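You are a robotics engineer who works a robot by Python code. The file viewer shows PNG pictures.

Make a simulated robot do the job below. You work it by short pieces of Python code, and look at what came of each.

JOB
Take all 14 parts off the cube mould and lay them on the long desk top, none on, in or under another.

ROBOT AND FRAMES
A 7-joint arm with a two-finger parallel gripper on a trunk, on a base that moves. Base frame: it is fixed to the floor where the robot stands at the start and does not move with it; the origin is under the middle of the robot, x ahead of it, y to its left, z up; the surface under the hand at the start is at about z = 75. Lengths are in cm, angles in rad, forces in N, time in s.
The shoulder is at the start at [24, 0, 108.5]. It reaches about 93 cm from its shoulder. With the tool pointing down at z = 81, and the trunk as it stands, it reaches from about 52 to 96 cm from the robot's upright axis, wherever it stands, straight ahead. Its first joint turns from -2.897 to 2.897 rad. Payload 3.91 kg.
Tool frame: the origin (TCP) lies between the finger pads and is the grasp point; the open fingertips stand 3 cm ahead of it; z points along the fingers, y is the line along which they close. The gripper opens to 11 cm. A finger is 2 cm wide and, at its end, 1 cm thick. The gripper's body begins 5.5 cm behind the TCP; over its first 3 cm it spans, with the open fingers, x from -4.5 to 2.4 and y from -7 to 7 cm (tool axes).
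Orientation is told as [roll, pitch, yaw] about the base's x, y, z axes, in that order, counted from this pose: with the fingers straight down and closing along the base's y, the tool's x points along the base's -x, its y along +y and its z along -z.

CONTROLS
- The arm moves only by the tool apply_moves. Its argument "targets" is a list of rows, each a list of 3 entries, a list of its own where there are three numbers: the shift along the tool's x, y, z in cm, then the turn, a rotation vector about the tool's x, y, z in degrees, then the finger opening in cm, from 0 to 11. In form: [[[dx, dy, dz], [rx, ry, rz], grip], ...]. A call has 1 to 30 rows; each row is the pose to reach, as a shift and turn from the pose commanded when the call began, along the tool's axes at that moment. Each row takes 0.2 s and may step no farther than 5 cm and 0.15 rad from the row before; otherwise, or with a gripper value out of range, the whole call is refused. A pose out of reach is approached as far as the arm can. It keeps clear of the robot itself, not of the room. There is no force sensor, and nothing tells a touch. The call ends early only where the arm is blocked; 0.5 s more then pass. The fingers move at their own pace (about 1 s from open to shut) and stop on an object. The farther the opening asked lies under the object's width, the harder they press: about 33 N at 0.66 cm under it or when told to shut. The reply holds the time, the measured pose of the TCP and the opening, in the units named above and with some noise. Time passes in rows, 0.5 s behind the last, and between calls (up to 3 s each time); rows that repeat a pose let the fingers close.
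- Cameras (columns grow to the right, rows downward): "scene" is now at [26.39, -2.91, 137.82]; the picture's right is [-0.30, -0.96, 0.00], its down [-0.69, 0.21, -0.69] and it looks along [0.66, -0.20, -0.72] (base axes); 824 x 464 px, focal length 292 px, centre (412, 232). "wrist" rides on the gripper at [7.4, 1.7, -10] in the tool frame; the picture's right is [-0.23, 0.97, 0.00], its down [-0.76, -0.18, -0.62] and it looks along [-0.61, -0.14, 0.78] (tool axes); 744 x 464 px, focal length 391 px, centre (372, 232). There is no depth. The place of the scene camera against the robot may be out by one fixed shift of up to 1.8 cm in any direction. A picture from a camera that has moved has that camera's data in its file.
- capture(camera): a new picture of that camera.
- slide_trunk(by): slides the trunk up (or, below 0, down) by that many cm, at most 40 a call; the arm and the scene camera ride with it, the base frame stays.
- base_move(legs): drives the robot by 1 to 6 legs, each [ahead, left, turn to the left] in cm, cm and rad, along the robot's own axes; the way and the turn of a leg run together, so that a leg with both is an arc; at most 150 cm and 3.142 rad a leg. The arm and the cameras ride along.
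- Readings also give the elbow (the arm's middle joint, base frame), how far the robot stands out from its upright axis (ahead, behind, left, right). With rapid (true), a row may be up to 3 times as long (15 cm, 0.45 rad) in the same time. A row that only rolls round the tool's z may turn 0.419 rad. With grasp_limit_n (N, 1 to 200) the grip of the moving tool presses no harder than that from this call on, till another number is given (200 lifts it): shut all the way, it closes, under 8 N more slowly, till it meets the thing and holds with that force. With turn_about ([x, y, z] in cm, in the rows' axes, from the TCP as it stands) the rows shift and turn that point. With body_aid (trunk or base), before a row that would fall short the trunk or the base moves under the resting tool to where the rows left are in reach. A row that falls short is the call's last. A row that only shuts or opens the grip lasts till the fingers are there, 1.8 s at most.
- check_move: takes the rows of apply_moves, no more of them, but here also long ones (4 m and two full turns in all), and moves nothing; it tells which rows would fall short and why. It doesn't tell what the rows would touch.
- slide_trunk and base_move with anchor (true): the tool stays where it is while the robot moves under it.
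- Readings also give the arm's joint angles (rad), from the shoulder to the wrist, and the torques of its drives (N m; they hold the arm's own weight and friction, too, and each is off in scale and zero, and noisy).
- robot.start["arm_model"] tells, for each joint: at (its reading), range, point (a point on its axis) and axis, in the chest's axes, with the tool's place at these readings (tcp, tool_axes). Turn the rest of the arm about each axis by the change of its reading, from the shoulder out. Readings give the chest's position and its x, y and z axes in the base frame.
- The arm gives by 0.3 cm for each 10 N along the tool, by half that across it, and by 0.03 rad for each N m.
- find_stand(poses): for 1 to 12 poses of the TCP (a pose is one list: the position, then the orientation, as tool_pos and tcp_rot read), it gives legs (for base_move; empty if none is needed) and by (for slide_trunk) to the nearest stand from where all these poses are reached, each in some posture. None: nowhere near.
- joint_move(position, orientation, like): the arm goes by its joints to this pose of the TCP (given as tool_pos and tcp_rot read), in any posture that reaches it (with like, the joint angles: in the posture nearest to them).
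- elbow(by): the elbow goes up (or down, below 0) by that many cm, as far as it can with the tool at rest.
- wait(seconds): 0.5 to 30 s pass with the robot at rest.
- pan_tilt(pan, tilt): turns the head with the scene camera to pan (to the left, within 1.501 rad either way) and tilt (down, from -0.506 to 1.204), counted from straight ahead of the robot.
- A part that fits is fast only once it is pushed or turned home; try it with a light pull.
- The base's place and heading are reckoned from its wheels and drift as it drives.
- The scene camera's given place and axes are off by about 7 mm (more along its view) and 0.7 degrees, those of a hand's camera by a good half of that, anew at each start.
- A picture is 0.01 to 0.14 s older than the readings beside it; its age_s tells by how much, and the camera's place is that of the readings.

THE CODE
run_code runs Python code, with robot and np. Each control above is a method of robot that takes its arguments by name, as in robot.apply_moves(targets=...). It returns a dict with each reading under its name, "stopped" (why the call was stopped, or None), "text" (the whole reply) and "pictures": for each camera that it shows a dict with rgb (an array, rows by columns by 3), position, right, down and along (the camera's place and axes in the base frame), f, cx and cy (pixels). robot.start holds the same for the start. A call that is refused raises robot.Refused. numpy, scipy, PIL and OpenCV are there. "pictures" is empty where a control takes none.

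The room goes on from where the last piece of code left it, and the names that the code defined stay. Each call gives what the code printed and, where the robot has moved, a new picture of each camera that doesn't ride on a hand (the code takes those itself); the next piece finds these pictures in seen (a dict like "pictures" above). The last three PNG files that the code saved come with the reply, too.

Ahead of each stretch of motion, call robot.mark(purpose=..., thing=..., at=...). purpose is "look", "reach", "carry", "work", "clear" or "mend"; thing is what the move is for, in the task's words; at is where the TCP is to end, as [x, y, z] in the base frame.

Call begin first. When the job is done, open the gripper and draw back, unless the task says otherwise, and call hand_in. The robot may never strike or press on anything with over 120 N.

Request:
begin()

```text
The code runs in /workdir/runs/start0.
t: 0.0
tool_pos: [64.93, -15.3, 104.44]
tcp_rot: [0.001, 0.001, -0.001]
width: 11.01
joint angles: [-0.689, 1.957, 1.389, 1.937, 1.147, 1.592, 1.854]
joint torques: [-0.03, 14.14, -8.69, -1.53, -0.03, 0.1, 0.09]
elbow: [51.85, 18.25, 122.46]
trunk travel left (down, up): [-60.0, 8.2]
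robot x, y, heading: [0.22, -0.19, 0.002]
stands out: [69.4, 34.0, 34.0, 34.0]
chest position: [13.97, 0.02, 108.6]
chest axes: [[1.0, 0.0, 0.0], [0.0, 1.0, 0.0], [0.0, 0.0, 1.0]]
head pan, tilt: [-0.3, 0.808]
at 0 s; pictures: scene
```

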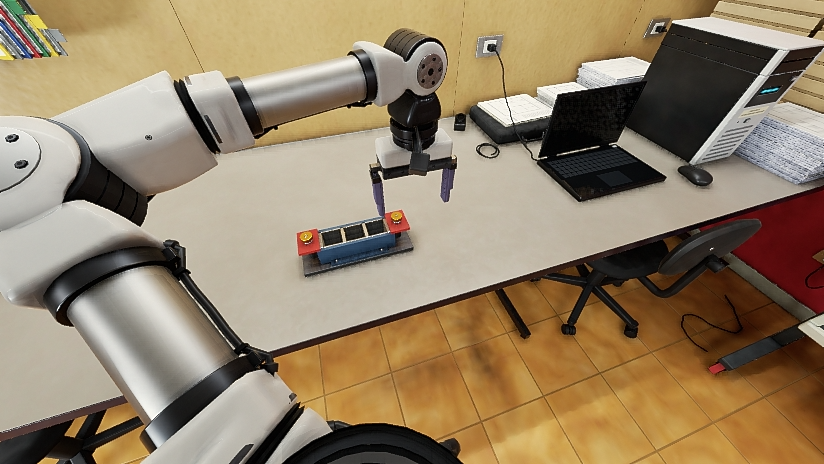

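```python
from PIL import Image
import cv2, json
print({k:v for k,v in robot.start.items() if k!='pictures'})
def save(p,name,box=None,s=1):
    im=Image.fromarray(p['rgb'])
    if box: im=im.crop(box)
    if s!=1: im=im.resize((int(im.width*s),int(im.height*s)),Image.LANCZOS)
    im.save(name)
S0=robot.capture(camera='scene')['pictures']['scene']
r=robot.capture(camera='wrist'); W0=r['pictures']['wrist']
print(r['text'])
for p in (S0,W0): print({k:v for k,v in p.items() if k!='rgb'})
save(S0,'a.png',(280,190,440,300),8)
save(W0,'b.png',None,2)
```

```text
{'stopped': None, 'text': 't: 0.0\ntool_pos: [64.93, -15.3, 104.44]\ntcp_rot: [0.001, 0.001, -0.001]\nwidth: 11.01\njoint angles: [-0.689, 1.957, 1.389, 1.937, 1.147, 1.592, 1.854]\njoint torques: [-0.03, 14.14, -8.69, -1.53, -0.03, 0.1, 0.09]\nelbow: [51.85, 18.25, 122.46]\ntrunk travel left (down, up): [-60.0, 8.2]\nrobot x, y, heading: [0.22, -0.19, 0.002]\nstands out: [69.4, 34.0, 34.0, 34.0]\nchest position: [13.97, 0.02, 108.6]\nchest axes: [[1.0, 0.0, 0.0], [0.0, 1.0, 0.0], [0.0, 0.0, 1.0]]\nhead pan, tilt: [-0.3, 0.808]', 't': 0.0, 'tool_pos': [64.93, -15.3, 104.44], 'tcp_rot': [0.001, 0.001, -0.001], 'width': 11.01, 'joint angles': [-0.689, 1.957, 1.389, 1.937, 1.147, 1.592, 1.854], 'joint torques': [-0.03, 14.14, -8.69, -1.53, -0.03, 0.1, 0.09], 'elbow': [51.85, 18.25, 122.46], 'trunk travel left (down, up)': [-60.0, 8.2], 'robot x, y, heading': [0.22, -0.19, 0.002], 'stands out': [69.4, 34.0, 34.0, 34.0], 'chest position': [13.97, 0.02, 108.6], 'chest axes': [[1.0, 0.0, 0.0], [0.0, 1.0, 0.0], [0.0, 0.0, 1.0]], 'head pan, tilt': [-0.3, 0.808], 'arm_model': {'at': [-0.68958, 1.95634, 1.38893, 1.93714, 1.14738, 1.59191, 1.85354], 'range': [[-2.86234, 2.86234], [-1.15192, 2.16421], [-2.56563, 2.56563], [0.03491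, 2.56563], [-2.86234, 2.86234], [-2.00713, 2.00713], [-3.00197, 3.00197]], 'point': [[10.0, 0.0, 10.0], [10.0, 0.0, 0.0], [17.72, 6.37, 4.06], [37.76, 18.39, 14.13], [44.05, 8.26, 15.83], [50.89, -15.24, 16.36], [50.89, -15.24, 9.36]], 'axis': [[0.0, 0.0, -1.0], [0.6362, -0.7715, 0.0], [0.7149, 0.5895, 0.376], [0.4004, 0.0957, -0.9113], [0.2791, -0.96, 0.0218], [0.9602, 0.2792, 0.0003], [0.0005, -0.0005, -1.0]], 'slides': [False, False, False, False, False, False, False], 'tcp': [50.89, -15.25, -4.14], 'tool_axes': [[-1.0, -0.0001, -0.0005], [-0.0001, 1.0, -0.0005], [0.0005, -0.0005, -1.0]]}}
taken
{'position': array([ 26.39,  -2.91, 137.82]), 'right': array([-0.2954, -0.9554,  0.    ]), 'down': array([-0.6912,  0.2137, -0.6904]), 'along': array([ 0.6596, -0.2039, -0.7235]), 'f': 292.1, 'cx': 412.0, 'cy': 232.0, 'age_s': 0.031}
{'position': array([ 57.5 , -13.74, 114.42]), 'right': array([ 0.2267,  0.974 , -0.0016]), 'down': array([ 0.7609, -0.176 ,  0.6246]), 'along': array([ 0.608 , -0.1429, -0.781 ]), 'f': 391.4, 'cx': 372.0, 'cy': 232.0, 'age_s': 0.041}
at 0 s; pictures: a.png, b.png
```

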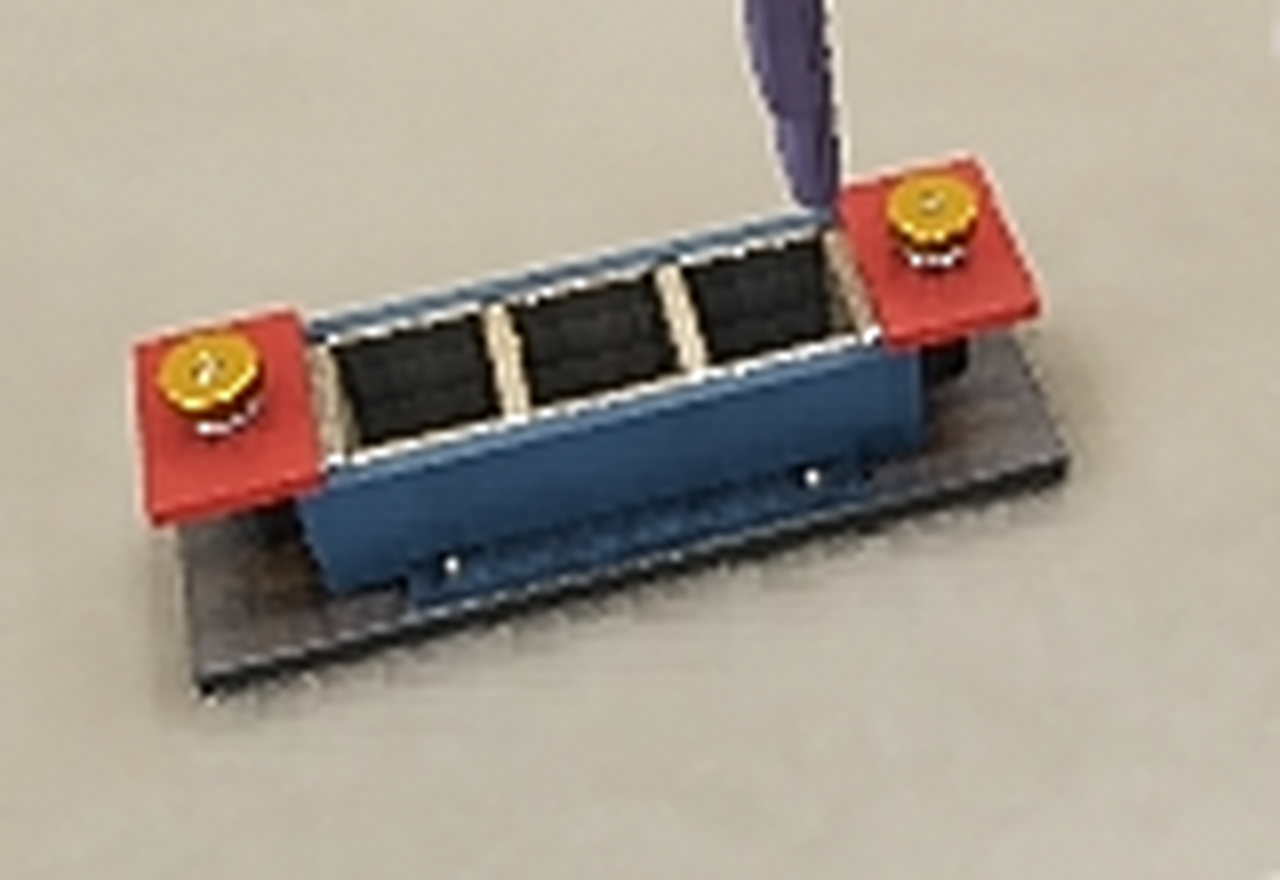

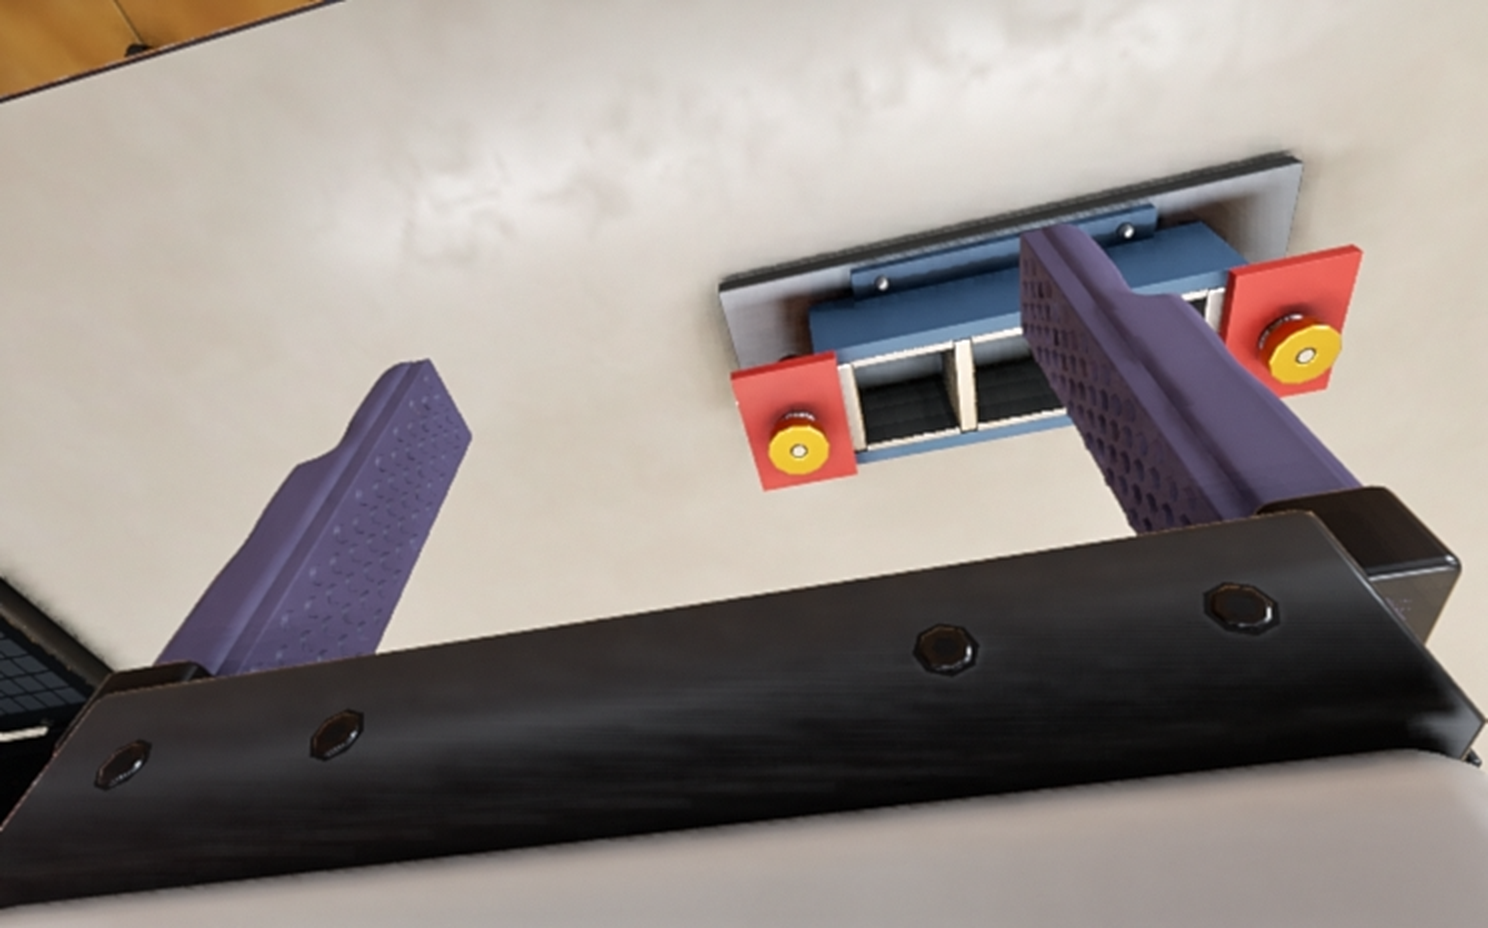

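```python
def avgcap(cam,n=6):
    ps=[robot.capture(camera=cam)['pictures'][cam] for i in range(n)]
    p=dict(ps[-1]); p['rgb']=np.mean([q['rgb'].astype(float) for q in ps],0).round().astype(np.uint8)
    for k in ('position','right','down','along'): p[k]=np.mean([q[k] for q in ps],0)
    return p
W0=avgcap('wrist'); S0=avgcap('scene')
save(W0,'a.png',(350,110,520,260),8)
save(W0,'b.png',(530,60,700,210),8)
save(S0,'c.png',(290,200,420,285),11)
```

```text
at 0 s; pictures: a.png, b.png, c.png
```

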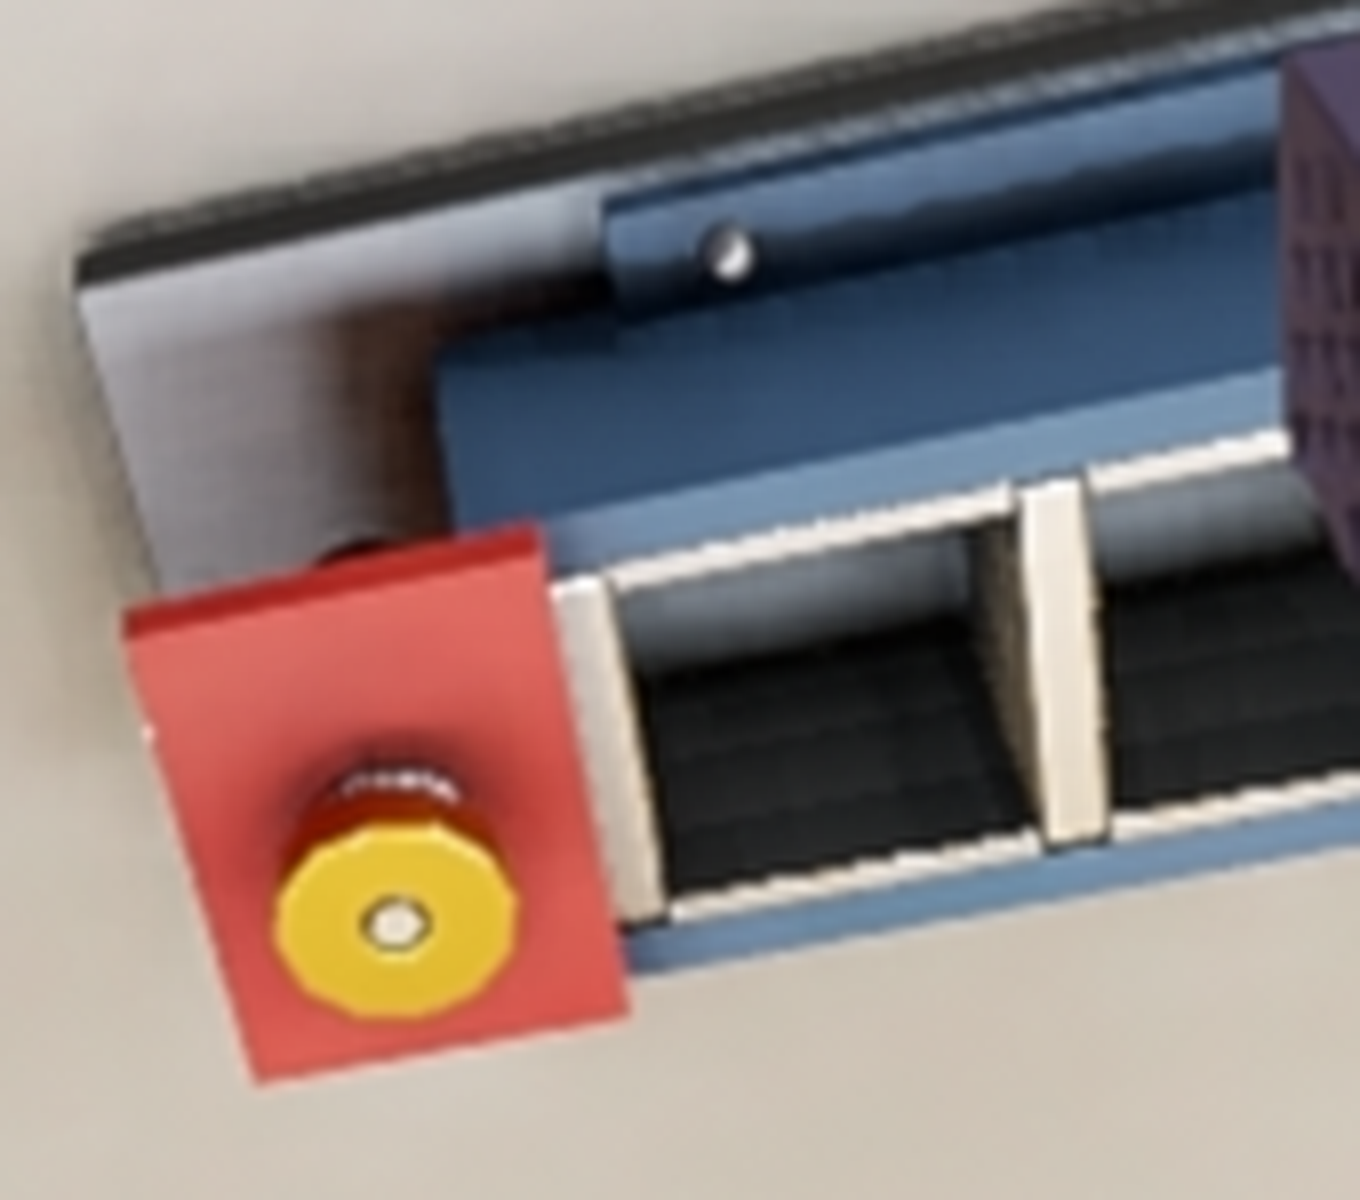

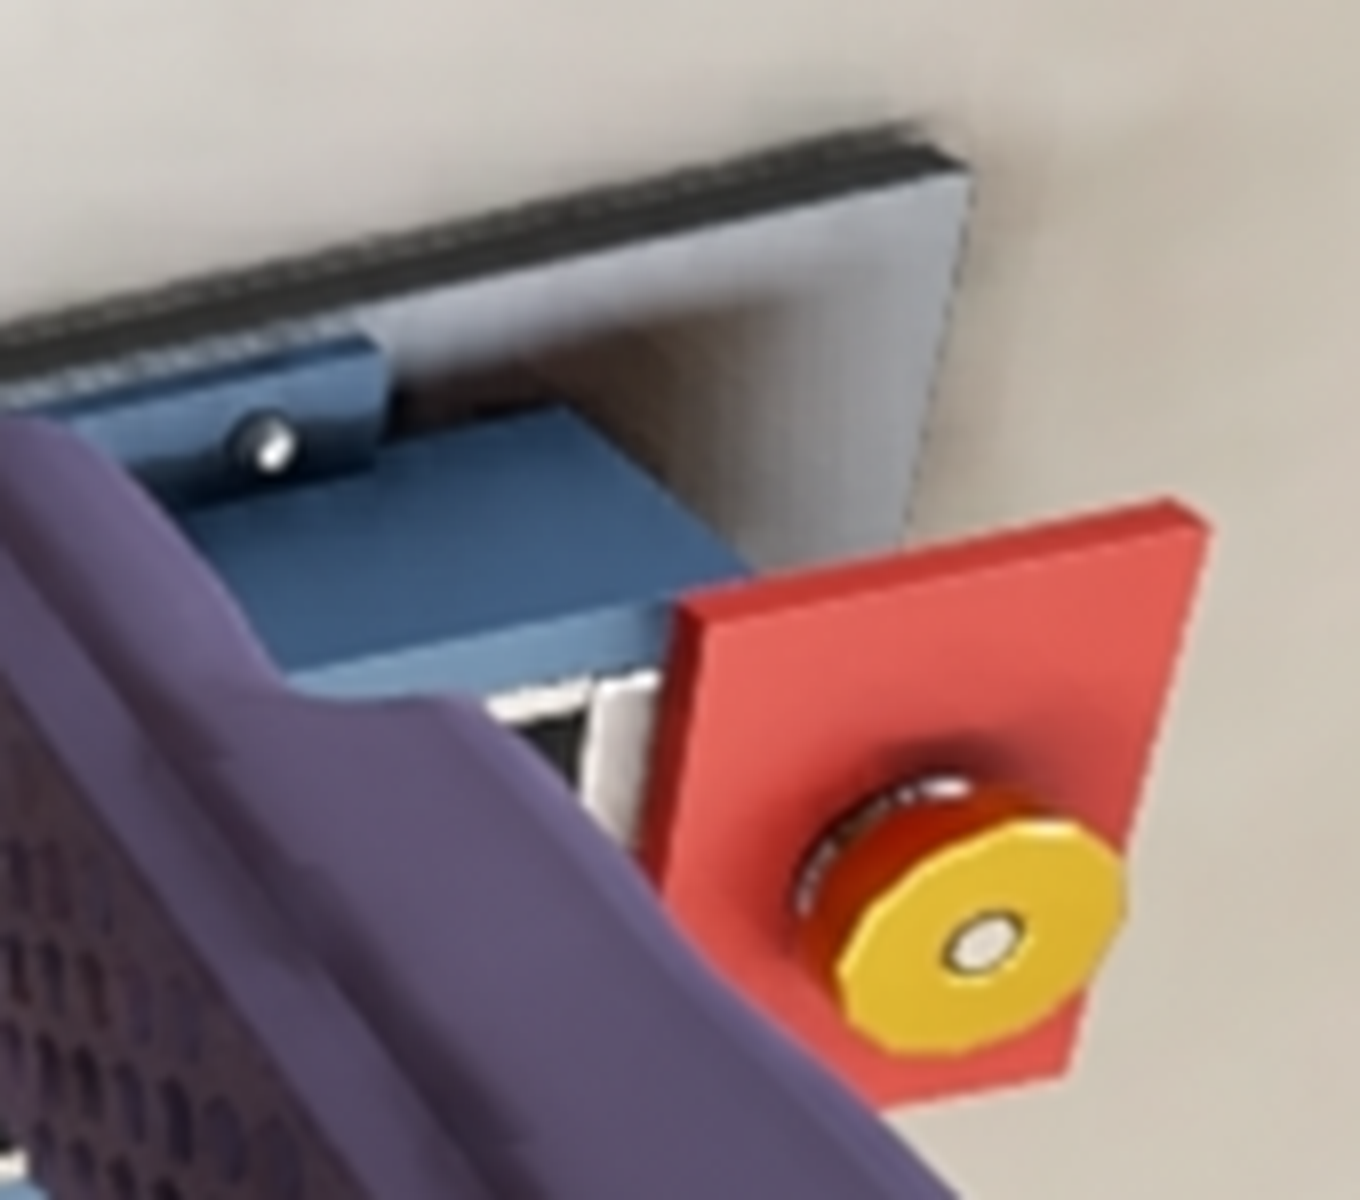

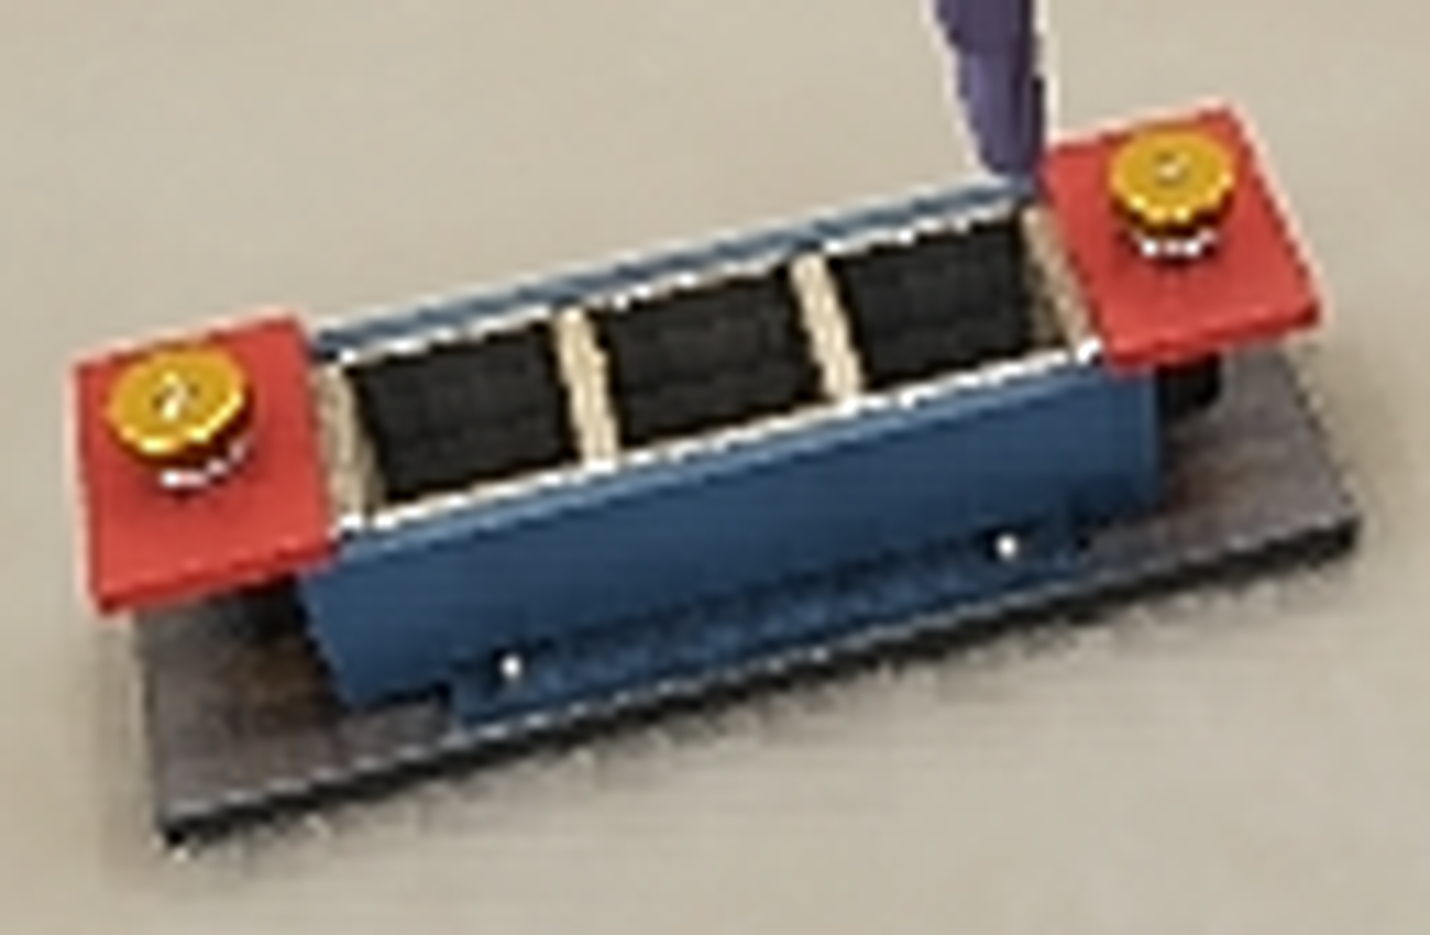

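```python
np.set_printoptions(precision=2,suppress=True,linewidth=150)
def ray(p,uv):
    d=p['along']+p['right']*(uv[0]-p['cx'])/p['f']+p['down']*(uv[1]-p['cy'])/p['f']
    return np.array(p['position'],float),d/np.linalg.norm(d)
def tri(obs):
    A=np.zeros((3,3));b=np.zeros(3);R=[ray(p,uv) for p,uv in obs]
    for o,d in R:
        M=np.eye(3)-np.outer(d,d);A+=M;b+=M@o
    x=np.linalg.solve(A,b)
    return x,[round(float(np.linalg.norm(np.cross(x-o,d))),2) for o,d in R]
def onz(p,uv,z):
    o,d=ray(p,uv);return o+d*(z-o[2])/d[2]
def proj(p,X):
    v=np.array(X,float)-p['position'];z=v@p['along']
    return np.stack([p['cx']+p['f']*(v@p['right'])/z,p['cy']+p['f']*(v@p['down'])/z],-1)
a=lambda x,y:(350+x/8,110+y/8); b=lambda x,y:(530+x/8,60+y/8); c=lambda x,y:(290+x/11,200+y/11)
pts={'nutA':(a(396,924),c(1170,170)),'nutB':(b(985,943),c(176,398)),
'clA_near_out':(a(124,640),c(1322,305)),'clA_near_in':(a(545,553),c(1120,352)),'clA_far_out':(a(256,1087),c(1230,105)),'clA_far_in':(a(632,1015),c(1040,150)),
'clB_near_out':(b(1212,527),c(97,597)),'clB_near_in':(b(705,622),c(333,540)),'clB_far_out':(b(1068,1075),c(72,362)),
'baseA_near':(a(78,292),c(1360,520)),'baseB_near':(b(970,172),c(163,820)),
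'pinA':(a(732,255),c(1007,545)),'pinB':(b(270,445),c(512,665))}
for k,(w,s) in pts.items():
    print(k,*tri([(W0,w),(S0,s)]))
```

```text
nutA [ 79.48 -15.75  86.51] [0.63, 0.63]
nutB [82.2   7.72 83.02] [0.55, 0.55]
clA_near_out [ 75.55 -18.11  85.41] [0.46, 0.46]
clA_near_in [ 76.32 -13.49  84.31] [0.49, 0.49]
clA_far_out [ 81.93 -17.88  85.94] [0.62, 0.62]
clA_far_in [ 83.93 -13.44  83.68] [0.62, 0.62]
clB_near_out [78.11 10.05 81.51] [0.5, 0.5]
clB_near_in [78.02  4.74 81.66] [0.59, 0.59]
clB_far_out [86.02 10.43 81.15] [0.59, 0.59]
baseA_near [ 74.38 -18.59  79.05] [0.37, 0.37]
baseB_near [75.96 10.1  75.88] [0.54, 0.54]
pinA [ 76.26 -10.48  78.5 ] [0.61, 0.61]
pinB [76.9   1.57 77.35] [0.6, 0.6]
at 0 s; pictures: none, as the robot has not moved
```

```python
for k,(w,s) in pts.items():
    z={'n':84,'c':82,'b':76.2,'p':77.2}[k[0]]
    print(k,onz(W0,w,z),onz(S0,s,z))
print(robot.check_move(targets=[[[-15,0,14],[0,0,0],6]])['text'])
for uv in [(0,432),(274,352),(560,266),(823,186),(390,127),(200,155),(575,200),(665,178),(535,160),(487,150)]:
    print(uv,onz(S0,uv,75))
```

```text
nutA [ 80.99 -16.49  84.  ] [ 82.58 -15.87  84.  ]
nutB [80.81  6.61 84.  ] [81.94  7.79 84.  ]
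clA_near_out [ 77.48 -19.1   82.  ] [ 78.94 -18.64  82.  ]
clA_near_in [ 77.42 -13.9   82.  ] [ 78.85 -13.55  82.  ]
clA_far_out [ 84.87 -19.05  82.  ] [ 86.59 -18.48  82.  ]
clA_far_in [ 84.77 -13.88  82.  ] [ 86.37 -13.38  82.  ]
clB_near_out [77.29  9.26 82.  ] [78.27 10.22 82.  ]
clB_near_in [77.23  4.06 82.  ] [78.41  5.03 82.  ]
clB_far_out [84.59  9.33 82.  ] [85.95 10.51 82.  ]
baseA_near [ 75.61 -19.36  76.2 ] [ 76.83 -18.98  76.2 ]
baseB_near [75.34  9.43 76.2 ] [76.29 10.38 76.2 ]
pinA [ 76.53 -10.9   77.2 ] [ 77.81 -10.16  77.2 ]
pinB [76.46  1.13 77.2 ] [77.64  1.97 77.2 ]
every row is in reach
(0, 432) [58.06 64.83 75.  ]
(274, 352) [58.53 18.   75.  ]
(560, 266) [ 59.95 -54.73  75.  ]
(823, 186) [  62.44 -164.55   75.  ]
(390, 127) [149.34 -30.5   75.  ]
(200, 155) [148.92  47.34  75.  ]
(575, 200) [ 81.71 -76.65  75.  ]
(665, 178) [  82.43 -115.81   75.  ]
(535, 160) [106.5  -77.71  75.  ]
(487, 150) [118.63 -63.3   75.  ]
at 0 s; pictures: scene
```

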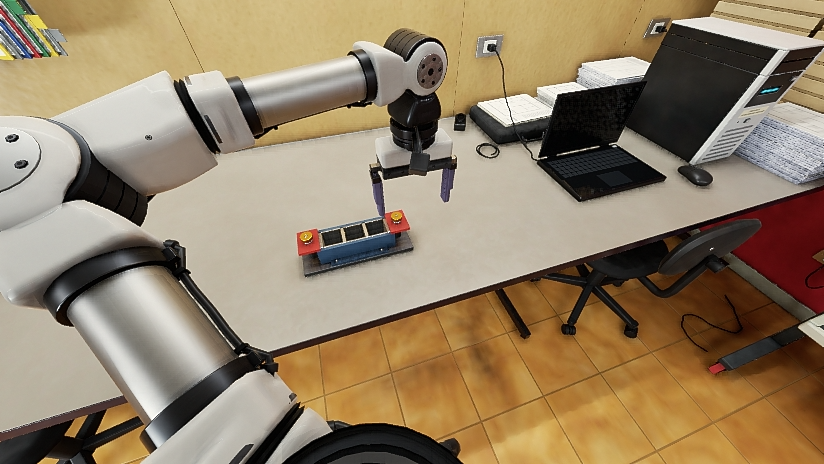

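```python
from scipy.spatial.transform import Rotation as Rot, Slerp
from scipy.optimize import least_squares
R0=np.diag([-1.,1,-1])
def Rof(rpy): return Rot.from_euler('xyz',rpy).as_matrix()@R0
def Ryaw(y): return Rof([0,0,y])
class St: pass
C=St(); C.p=np.array([64.93,-15.3,104.44]); C.R=Rof([0.001,0.001,-0.001]); C.g=11.; C.last=robot.start
def show(r):
    print('t',r['t'],'pos',r['tool_pos'],'rot',r['tcp_rot'],'w',r['width'],'stopped',r['stopped'],'\n  q',r['joint angles'],'tq',r['joint torques'],'chest',r['chest position'],'elbow',r['elbow'],'| cmd',C.p)
def rows_of(poses):
    rows=[]
    for p,R,g in poses:
        rows.append([(C.R.T@(np.array(p)-C.p)).round(4).tolist(),np.degrees(Rot.from_matrix(C.R.T@R).as_rotvec()).round(4).tolist(),float(round(g,3))])
    return rows
# wrist camera in the tool frame, as given
Rt=Rof(robot.start['tcp_rot']); pt=np.array(robot.start['tool_pos'])
print(Rt.T@(W0['position']-pt),[Rt.T@W0[k] for k in('right','down','along')])
im=cv2.resize(W0['rgb'],None,fx=2,fy=2,interpolation=cv2.INTER_CUBIC)
for sy in(-1,1):
  for sx in(-1,1):
    for z in (3,0):
      uv=proj(W0,pt+Rt@np.array([sx*1,sy*5.5,z])); print(sx,sy,z,uv)
      cv2.circle(im,tuple((uv*2).astype(int)),3,(0,255,0),-1)
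Image.fromarray(im).save('a.png')
save(W0,'b.png',(130,160,260,280),8); save(W0,'c.png',(490,100,620,220),8)
```

```text
[ 7.44  1.56 -9.97] [array([-0.23,  0.97,  0.  ]), array([-0.76, -0.17, -0.63]), array([-0.61, -0.14,  0.78])]
-1 -1 3 [253.06 220.9 ]
-1 -1 0 [232.88 271.77]
1 -1 3 [231.7  180.46]
1 -1 0 [205.65 228.75]
-1 1 3 [525.71 168.57]
-1 1 0 [554.6  215.99]
1 1 3 [526.49 118.67]
1 1 0 [558.7 160.8]
at 0 s; pictures: a.png, b.png, c.png
```

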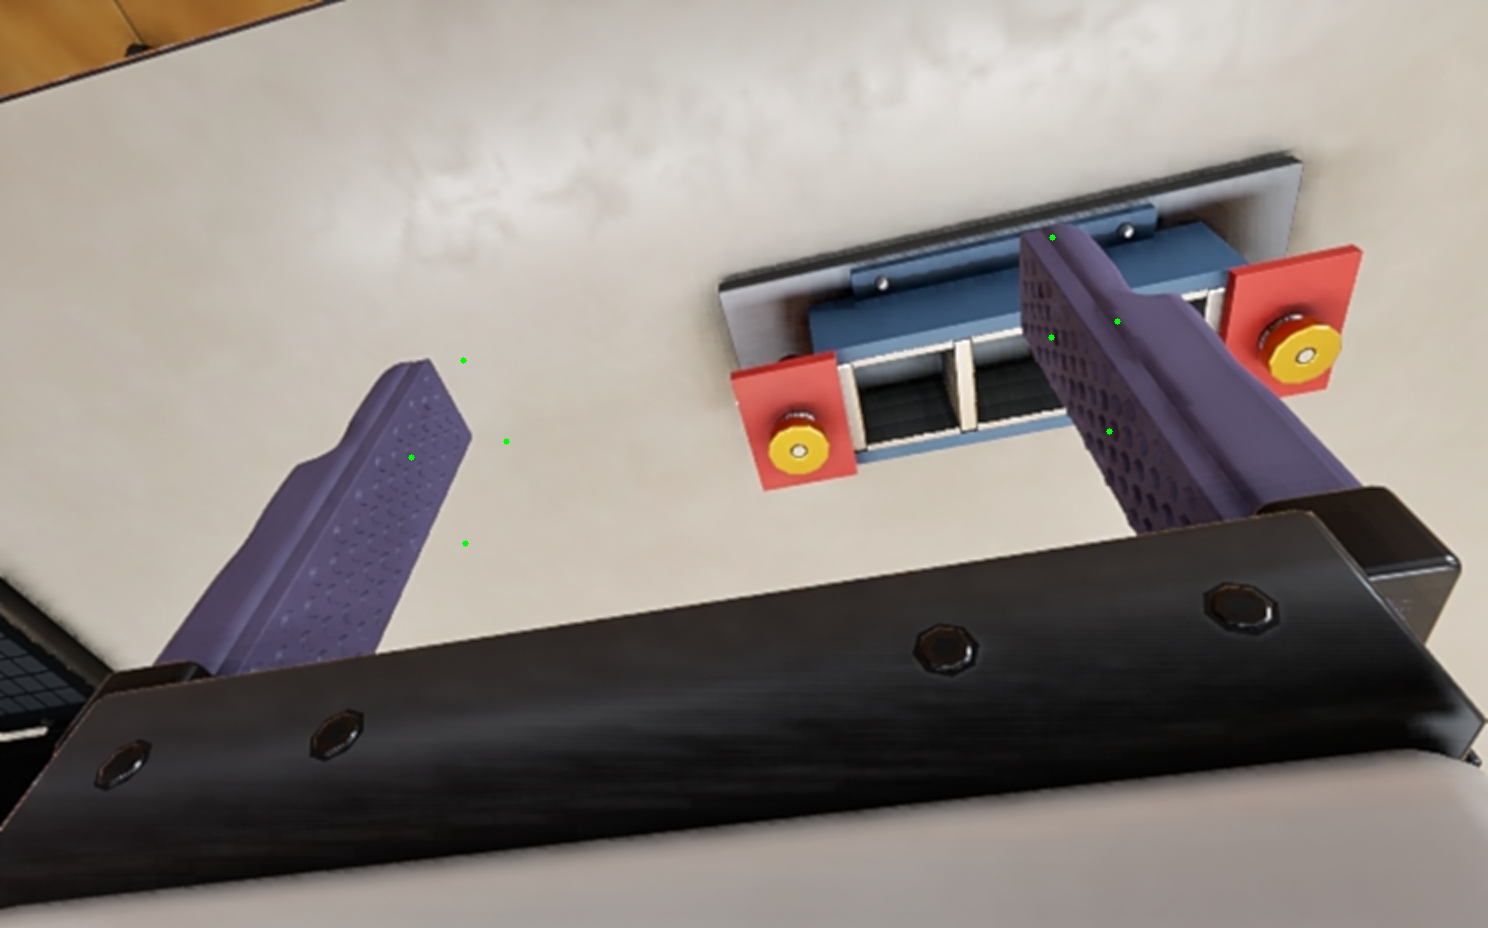

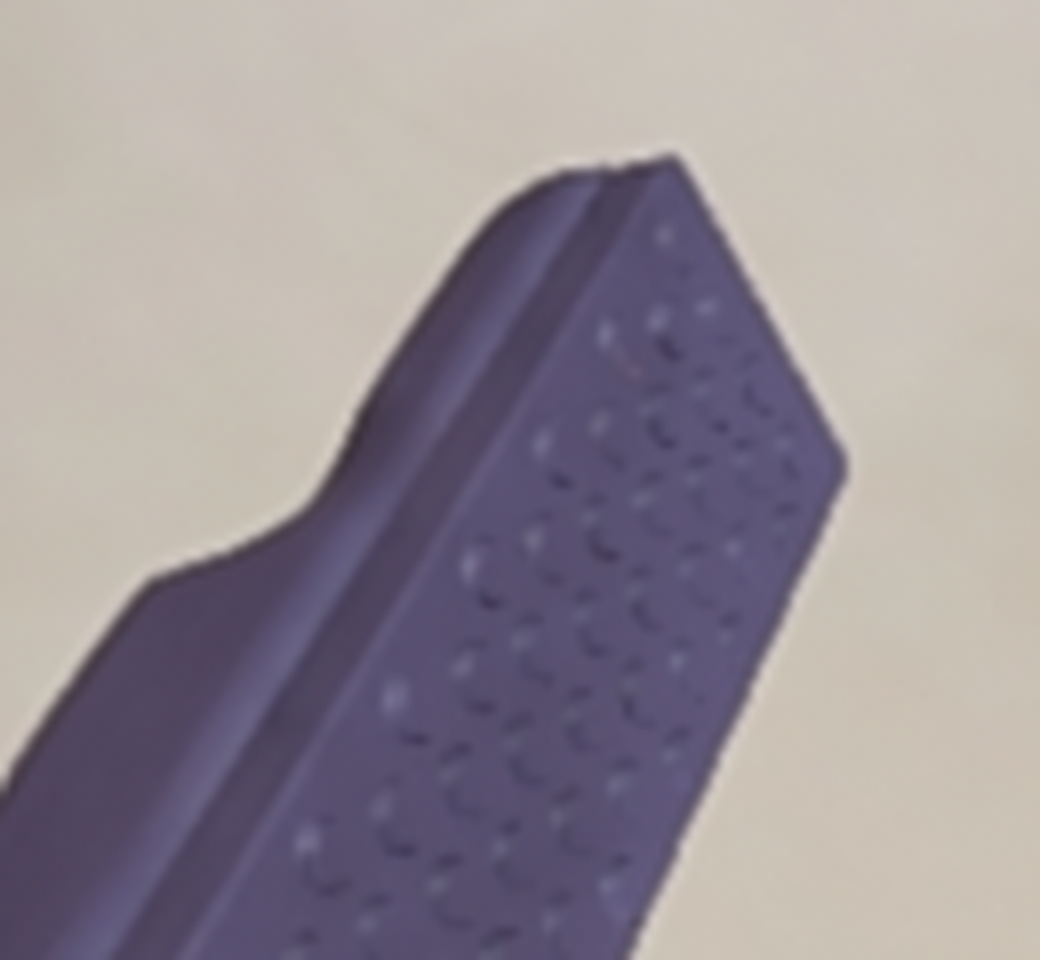

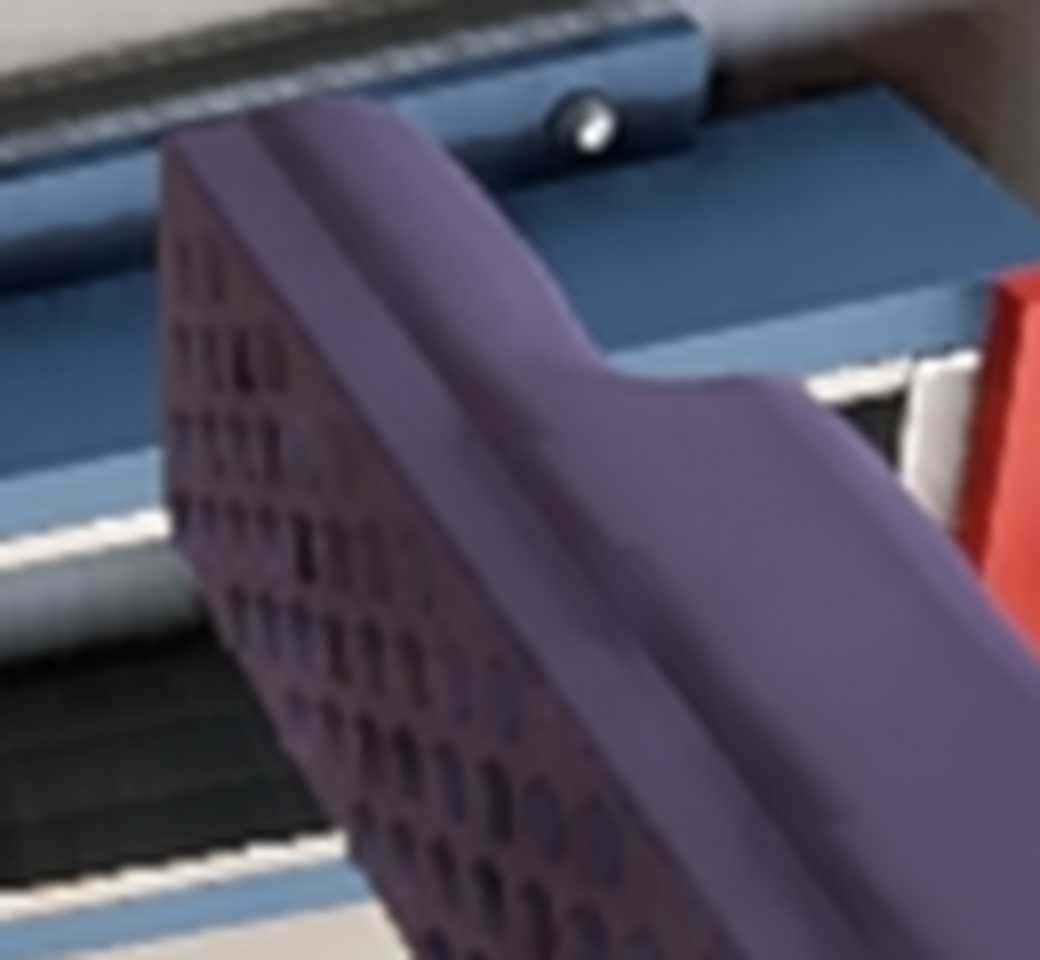

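```python
C.e=np.array([0.001,0.001,-0.001])
def plan(wps,acc=2.0):
    # wps: dicts p, e (rpy) or yaw, g, v (cm/row), r (corner radius); returns states per row
    S=[np.r_[C.p,C.e,C.g]];V=[];RR=[0]
    for w in wps:
        s=S[-1].copy()
        if 'p' in w: s[:3]=w['p']
        if 'z' in w: s[2]=w['z']
        if 'yaw' in w: s[3:6]=[0,0,w['yaw']]
        if 'e' in w: s[3:6]=w['e']
        if 'g' in w: s[6]=w['g']
        S.append(s);V.append(w.get('v',4.3));RR.append(w.get('r',2.0))
    S=np.array(S)
    met=lambda d:max(np.linalg.norm(d[:3]),np.linalg.norm(d[3:6])*4.3/0.14,1e-6)
    L=[met(S[i+1]-S[i]) for i in range(len(V))]
    D=[S[0]];DV=[V[0]]
    def line(a,b,v):
        n=max(1,int(met(b-a)/0.05))
        for k in range(1,n+1): D.append(a+(b-a)*k/n);DV.append(v)
    cur=S[0]
    for i in range(1,len(S)):
        if i<len(S)-1 and RR[i]>0:
            a=S[i]+(S[i-1]-S[i])*min(RR[i]/L[i-1],0.5);b=S[i]+(S[i+1]-S[i])*min(RR[i]/L[i],0.5)
            line(cur,a,V[i-1]);n=max(2,int((met(S[i]-a)+met(b-S[i]))/0.05))
            for k in range(1,n+1):
                t=k/n;D.append((1-t)**2*a+2*t*(1-t)*S[i]+t*t*b);DV.append(V[i-1]+(V[i]-V[i-1])*t)
            cur=b
        else: line(cur,S[i],V[i-1]);cur=S[i]
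    D=np.array(D);ds=np.array([met(D[i+1]-D[i]) for i in range(len(D)-1)]);v=np.array(DV,float);v[0]=min(v[0],0.5);v[-1]=min(v[-1],0.3)
    for i in range(1,len(v)): v[i]=min(v[i],np.sqrt(v[i-1]**2+2*acc*ds[i-1]))
    for i in range(len(v)-2,-1,-1): v[i]=min(v[i],np.sqrt(v[i+1]**2+2*acc*ds[i]))
    T=np.r_[0,np.cumsum(2*ds/(v[1:]+v[:-1]))];n=max(1,int(np.ceil(T[-1])))
    ts=np.linspace(0,T[-1],n+1)[1:]
    return np.array([np.interp(ts,T,D[:,j]) for j in range(7)]).T
def run(states,quiet=False,**kw):
    for i in range(0,len(states),30):
        ch=states[i:i+30]
        r=robot.apply_moves(targets=rows_of([(s[:3],Rof(s[3:6]),s[6]) for s in ch]),**kw)
        s=ch[-1];C.p=s[:3].copy();C.e=s[3:6].copy();C.R=Rof(C.e);C.g=float(s[6]);C.last=r
        if r['stopped']:
            print('STOPPED',r['text']);raise RuntimeError('stopped')
    if not quiet: show(r)
    return r
def go(*wps,**kw):
    st=plan(list(wps))
    if len(st)>30: print('rows',len(st))
    return run(st,**kw)
def grip(g,**kw): return run(np.array([np.r_[C.p,C.e,g]]),**kw)
PICS={}
def wcap(name,n=4):
    p=avgcap('wrist',n);p['cmd']=(C.p.copy(),C.e.copy());p['w']=C.last['width'];p['meas']=(np.array(C.last['tool_pos']),np.array(C.last['tcp_rot']));PICS[name]=p;return p
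W0['cmd']=(C.p.copy(),C.e.copy());W0['w']=11.0;W0['meas']=(pt,np.array(robot.start['tcp_rot']));PICS['0']=W0
print(np.array([robot.capture(camera='wrist')['pictures']['wrist']['position'] for i in range(4)]))
robot.mark(purpose='reach',thing='right thumb nut of the cube mould',at=[81,-16,86])
r=go(dict(p=[75,-15.8,96],yaw=-0.45,g=8))
print(r['text'], list(r['pictures']))
p=wcap('1');save(p,'a.png',None,2)
```

```text
[[ 57.5  -13.74 114.42]
 [ 57.5  -13.74 114.42]
 [ 57.5  -13.74 114.42]
 [ 57.5  -13.74 114.42]]
t 1.5 pos [75.09, -15.78, 95.64] rot [-0.005, -0.004, -0.452] w 8.01 stopped None 
  q [-0.541, 1.73, 1.525, 1.656, 1.408, 1.597, 2.473] tq [-0.51, 17.86, -9.28, 0.64, 0.07, -0.02, 0.02] chest [14.05, -0.05, 108.63] elbow [55.99, 15.18, 114.16] | cmd [ 75.  -15.8  96. ]
t: 1.5
tool_pos: [75.09, -15.78, 95.64]
tcp_rot: [-0.005, -0.004, -0.452]
width: 8.01
joint angles: [-0.541, 1.73, 1.525, 1.656, 1.408, 1.597, 2.473]
joint torques: [-0.51, 17.86, -9.28, 0.64, 0.07, -0.02, 0.02]
elbow: [55.99, 15.18, 114.16]
joints allow a turn about the tool's z of: [0.524, -5.585]
trunk travel left (down, up): [-60.0, 8.2]
robot x, y, heading: [0.22, -0.19, 0.002]
stands out: [79.9, 34.0, 34.0, 34.0]
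chest position: [14.05, -0.05, 108.63]
chest axes: [[1.0, 0.0, 0.0], [0.0, 1.0, 0.0], [0.0, 0.0, 1.0]]
head pan, tilt: [-0.3, 0.808] []
at 2 s; pictures: scene, a.png
```

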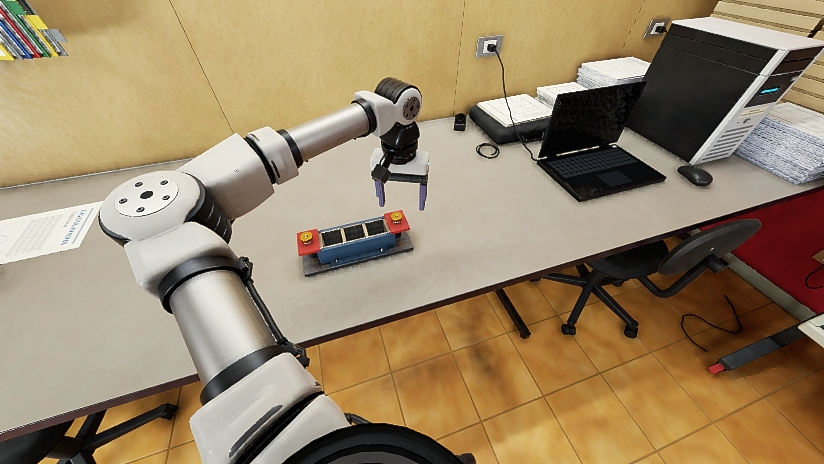

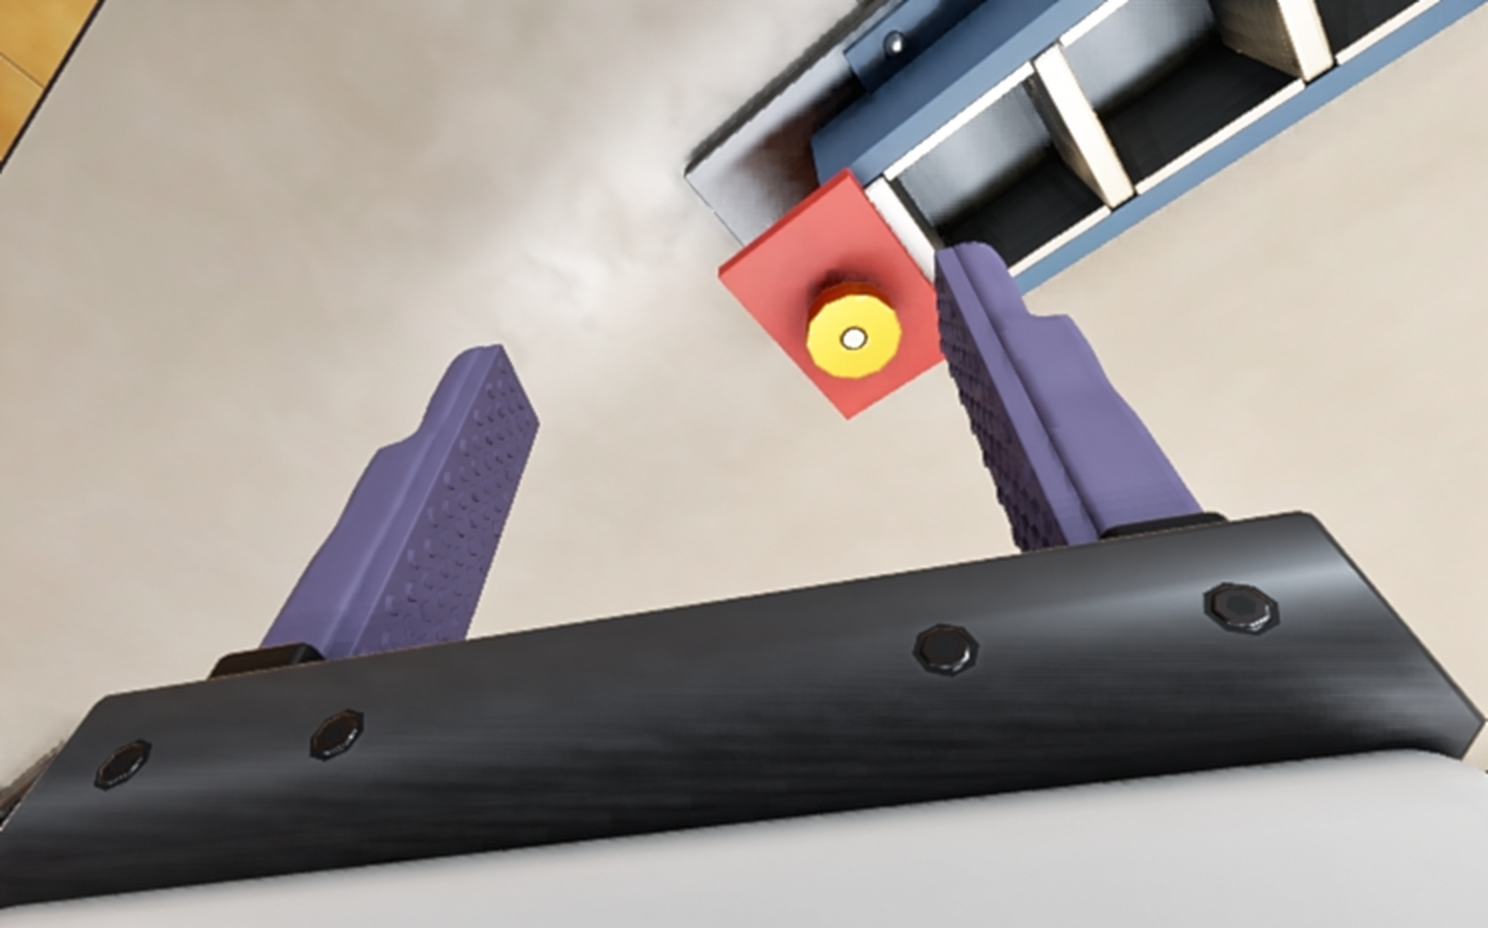

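```python
print(p['position'])
r=robot.capture(camera='wrist');print({k:v for k,v in r.items() if k!='pictures'})
q=wcap('1b');print(q['position'],q['right'],q['down'],q['along'])
print(C.p+C.R@np.array([7.44,1.56,-9.97]))
save(q,'a.png',(330,0,530,220),6);save(q,'b.png',(500,0,744,160),6);save(q,'c.png',(200,140,320,260),8)
```

```text
[ 69.18 -10.98 105.51]
{'stopped': None, 'text': 'taken', 'taken': ''}
[ 69.18 -10.98 105.51] [ 0.63  0.78 -0.  ] [ 0.61 -0.49  0.63] [ 0.49 -0.4  -0.78]
[ 68.98 -11.16 105.97]
at 2 s; pictures: a.png, b.png, c.png
```

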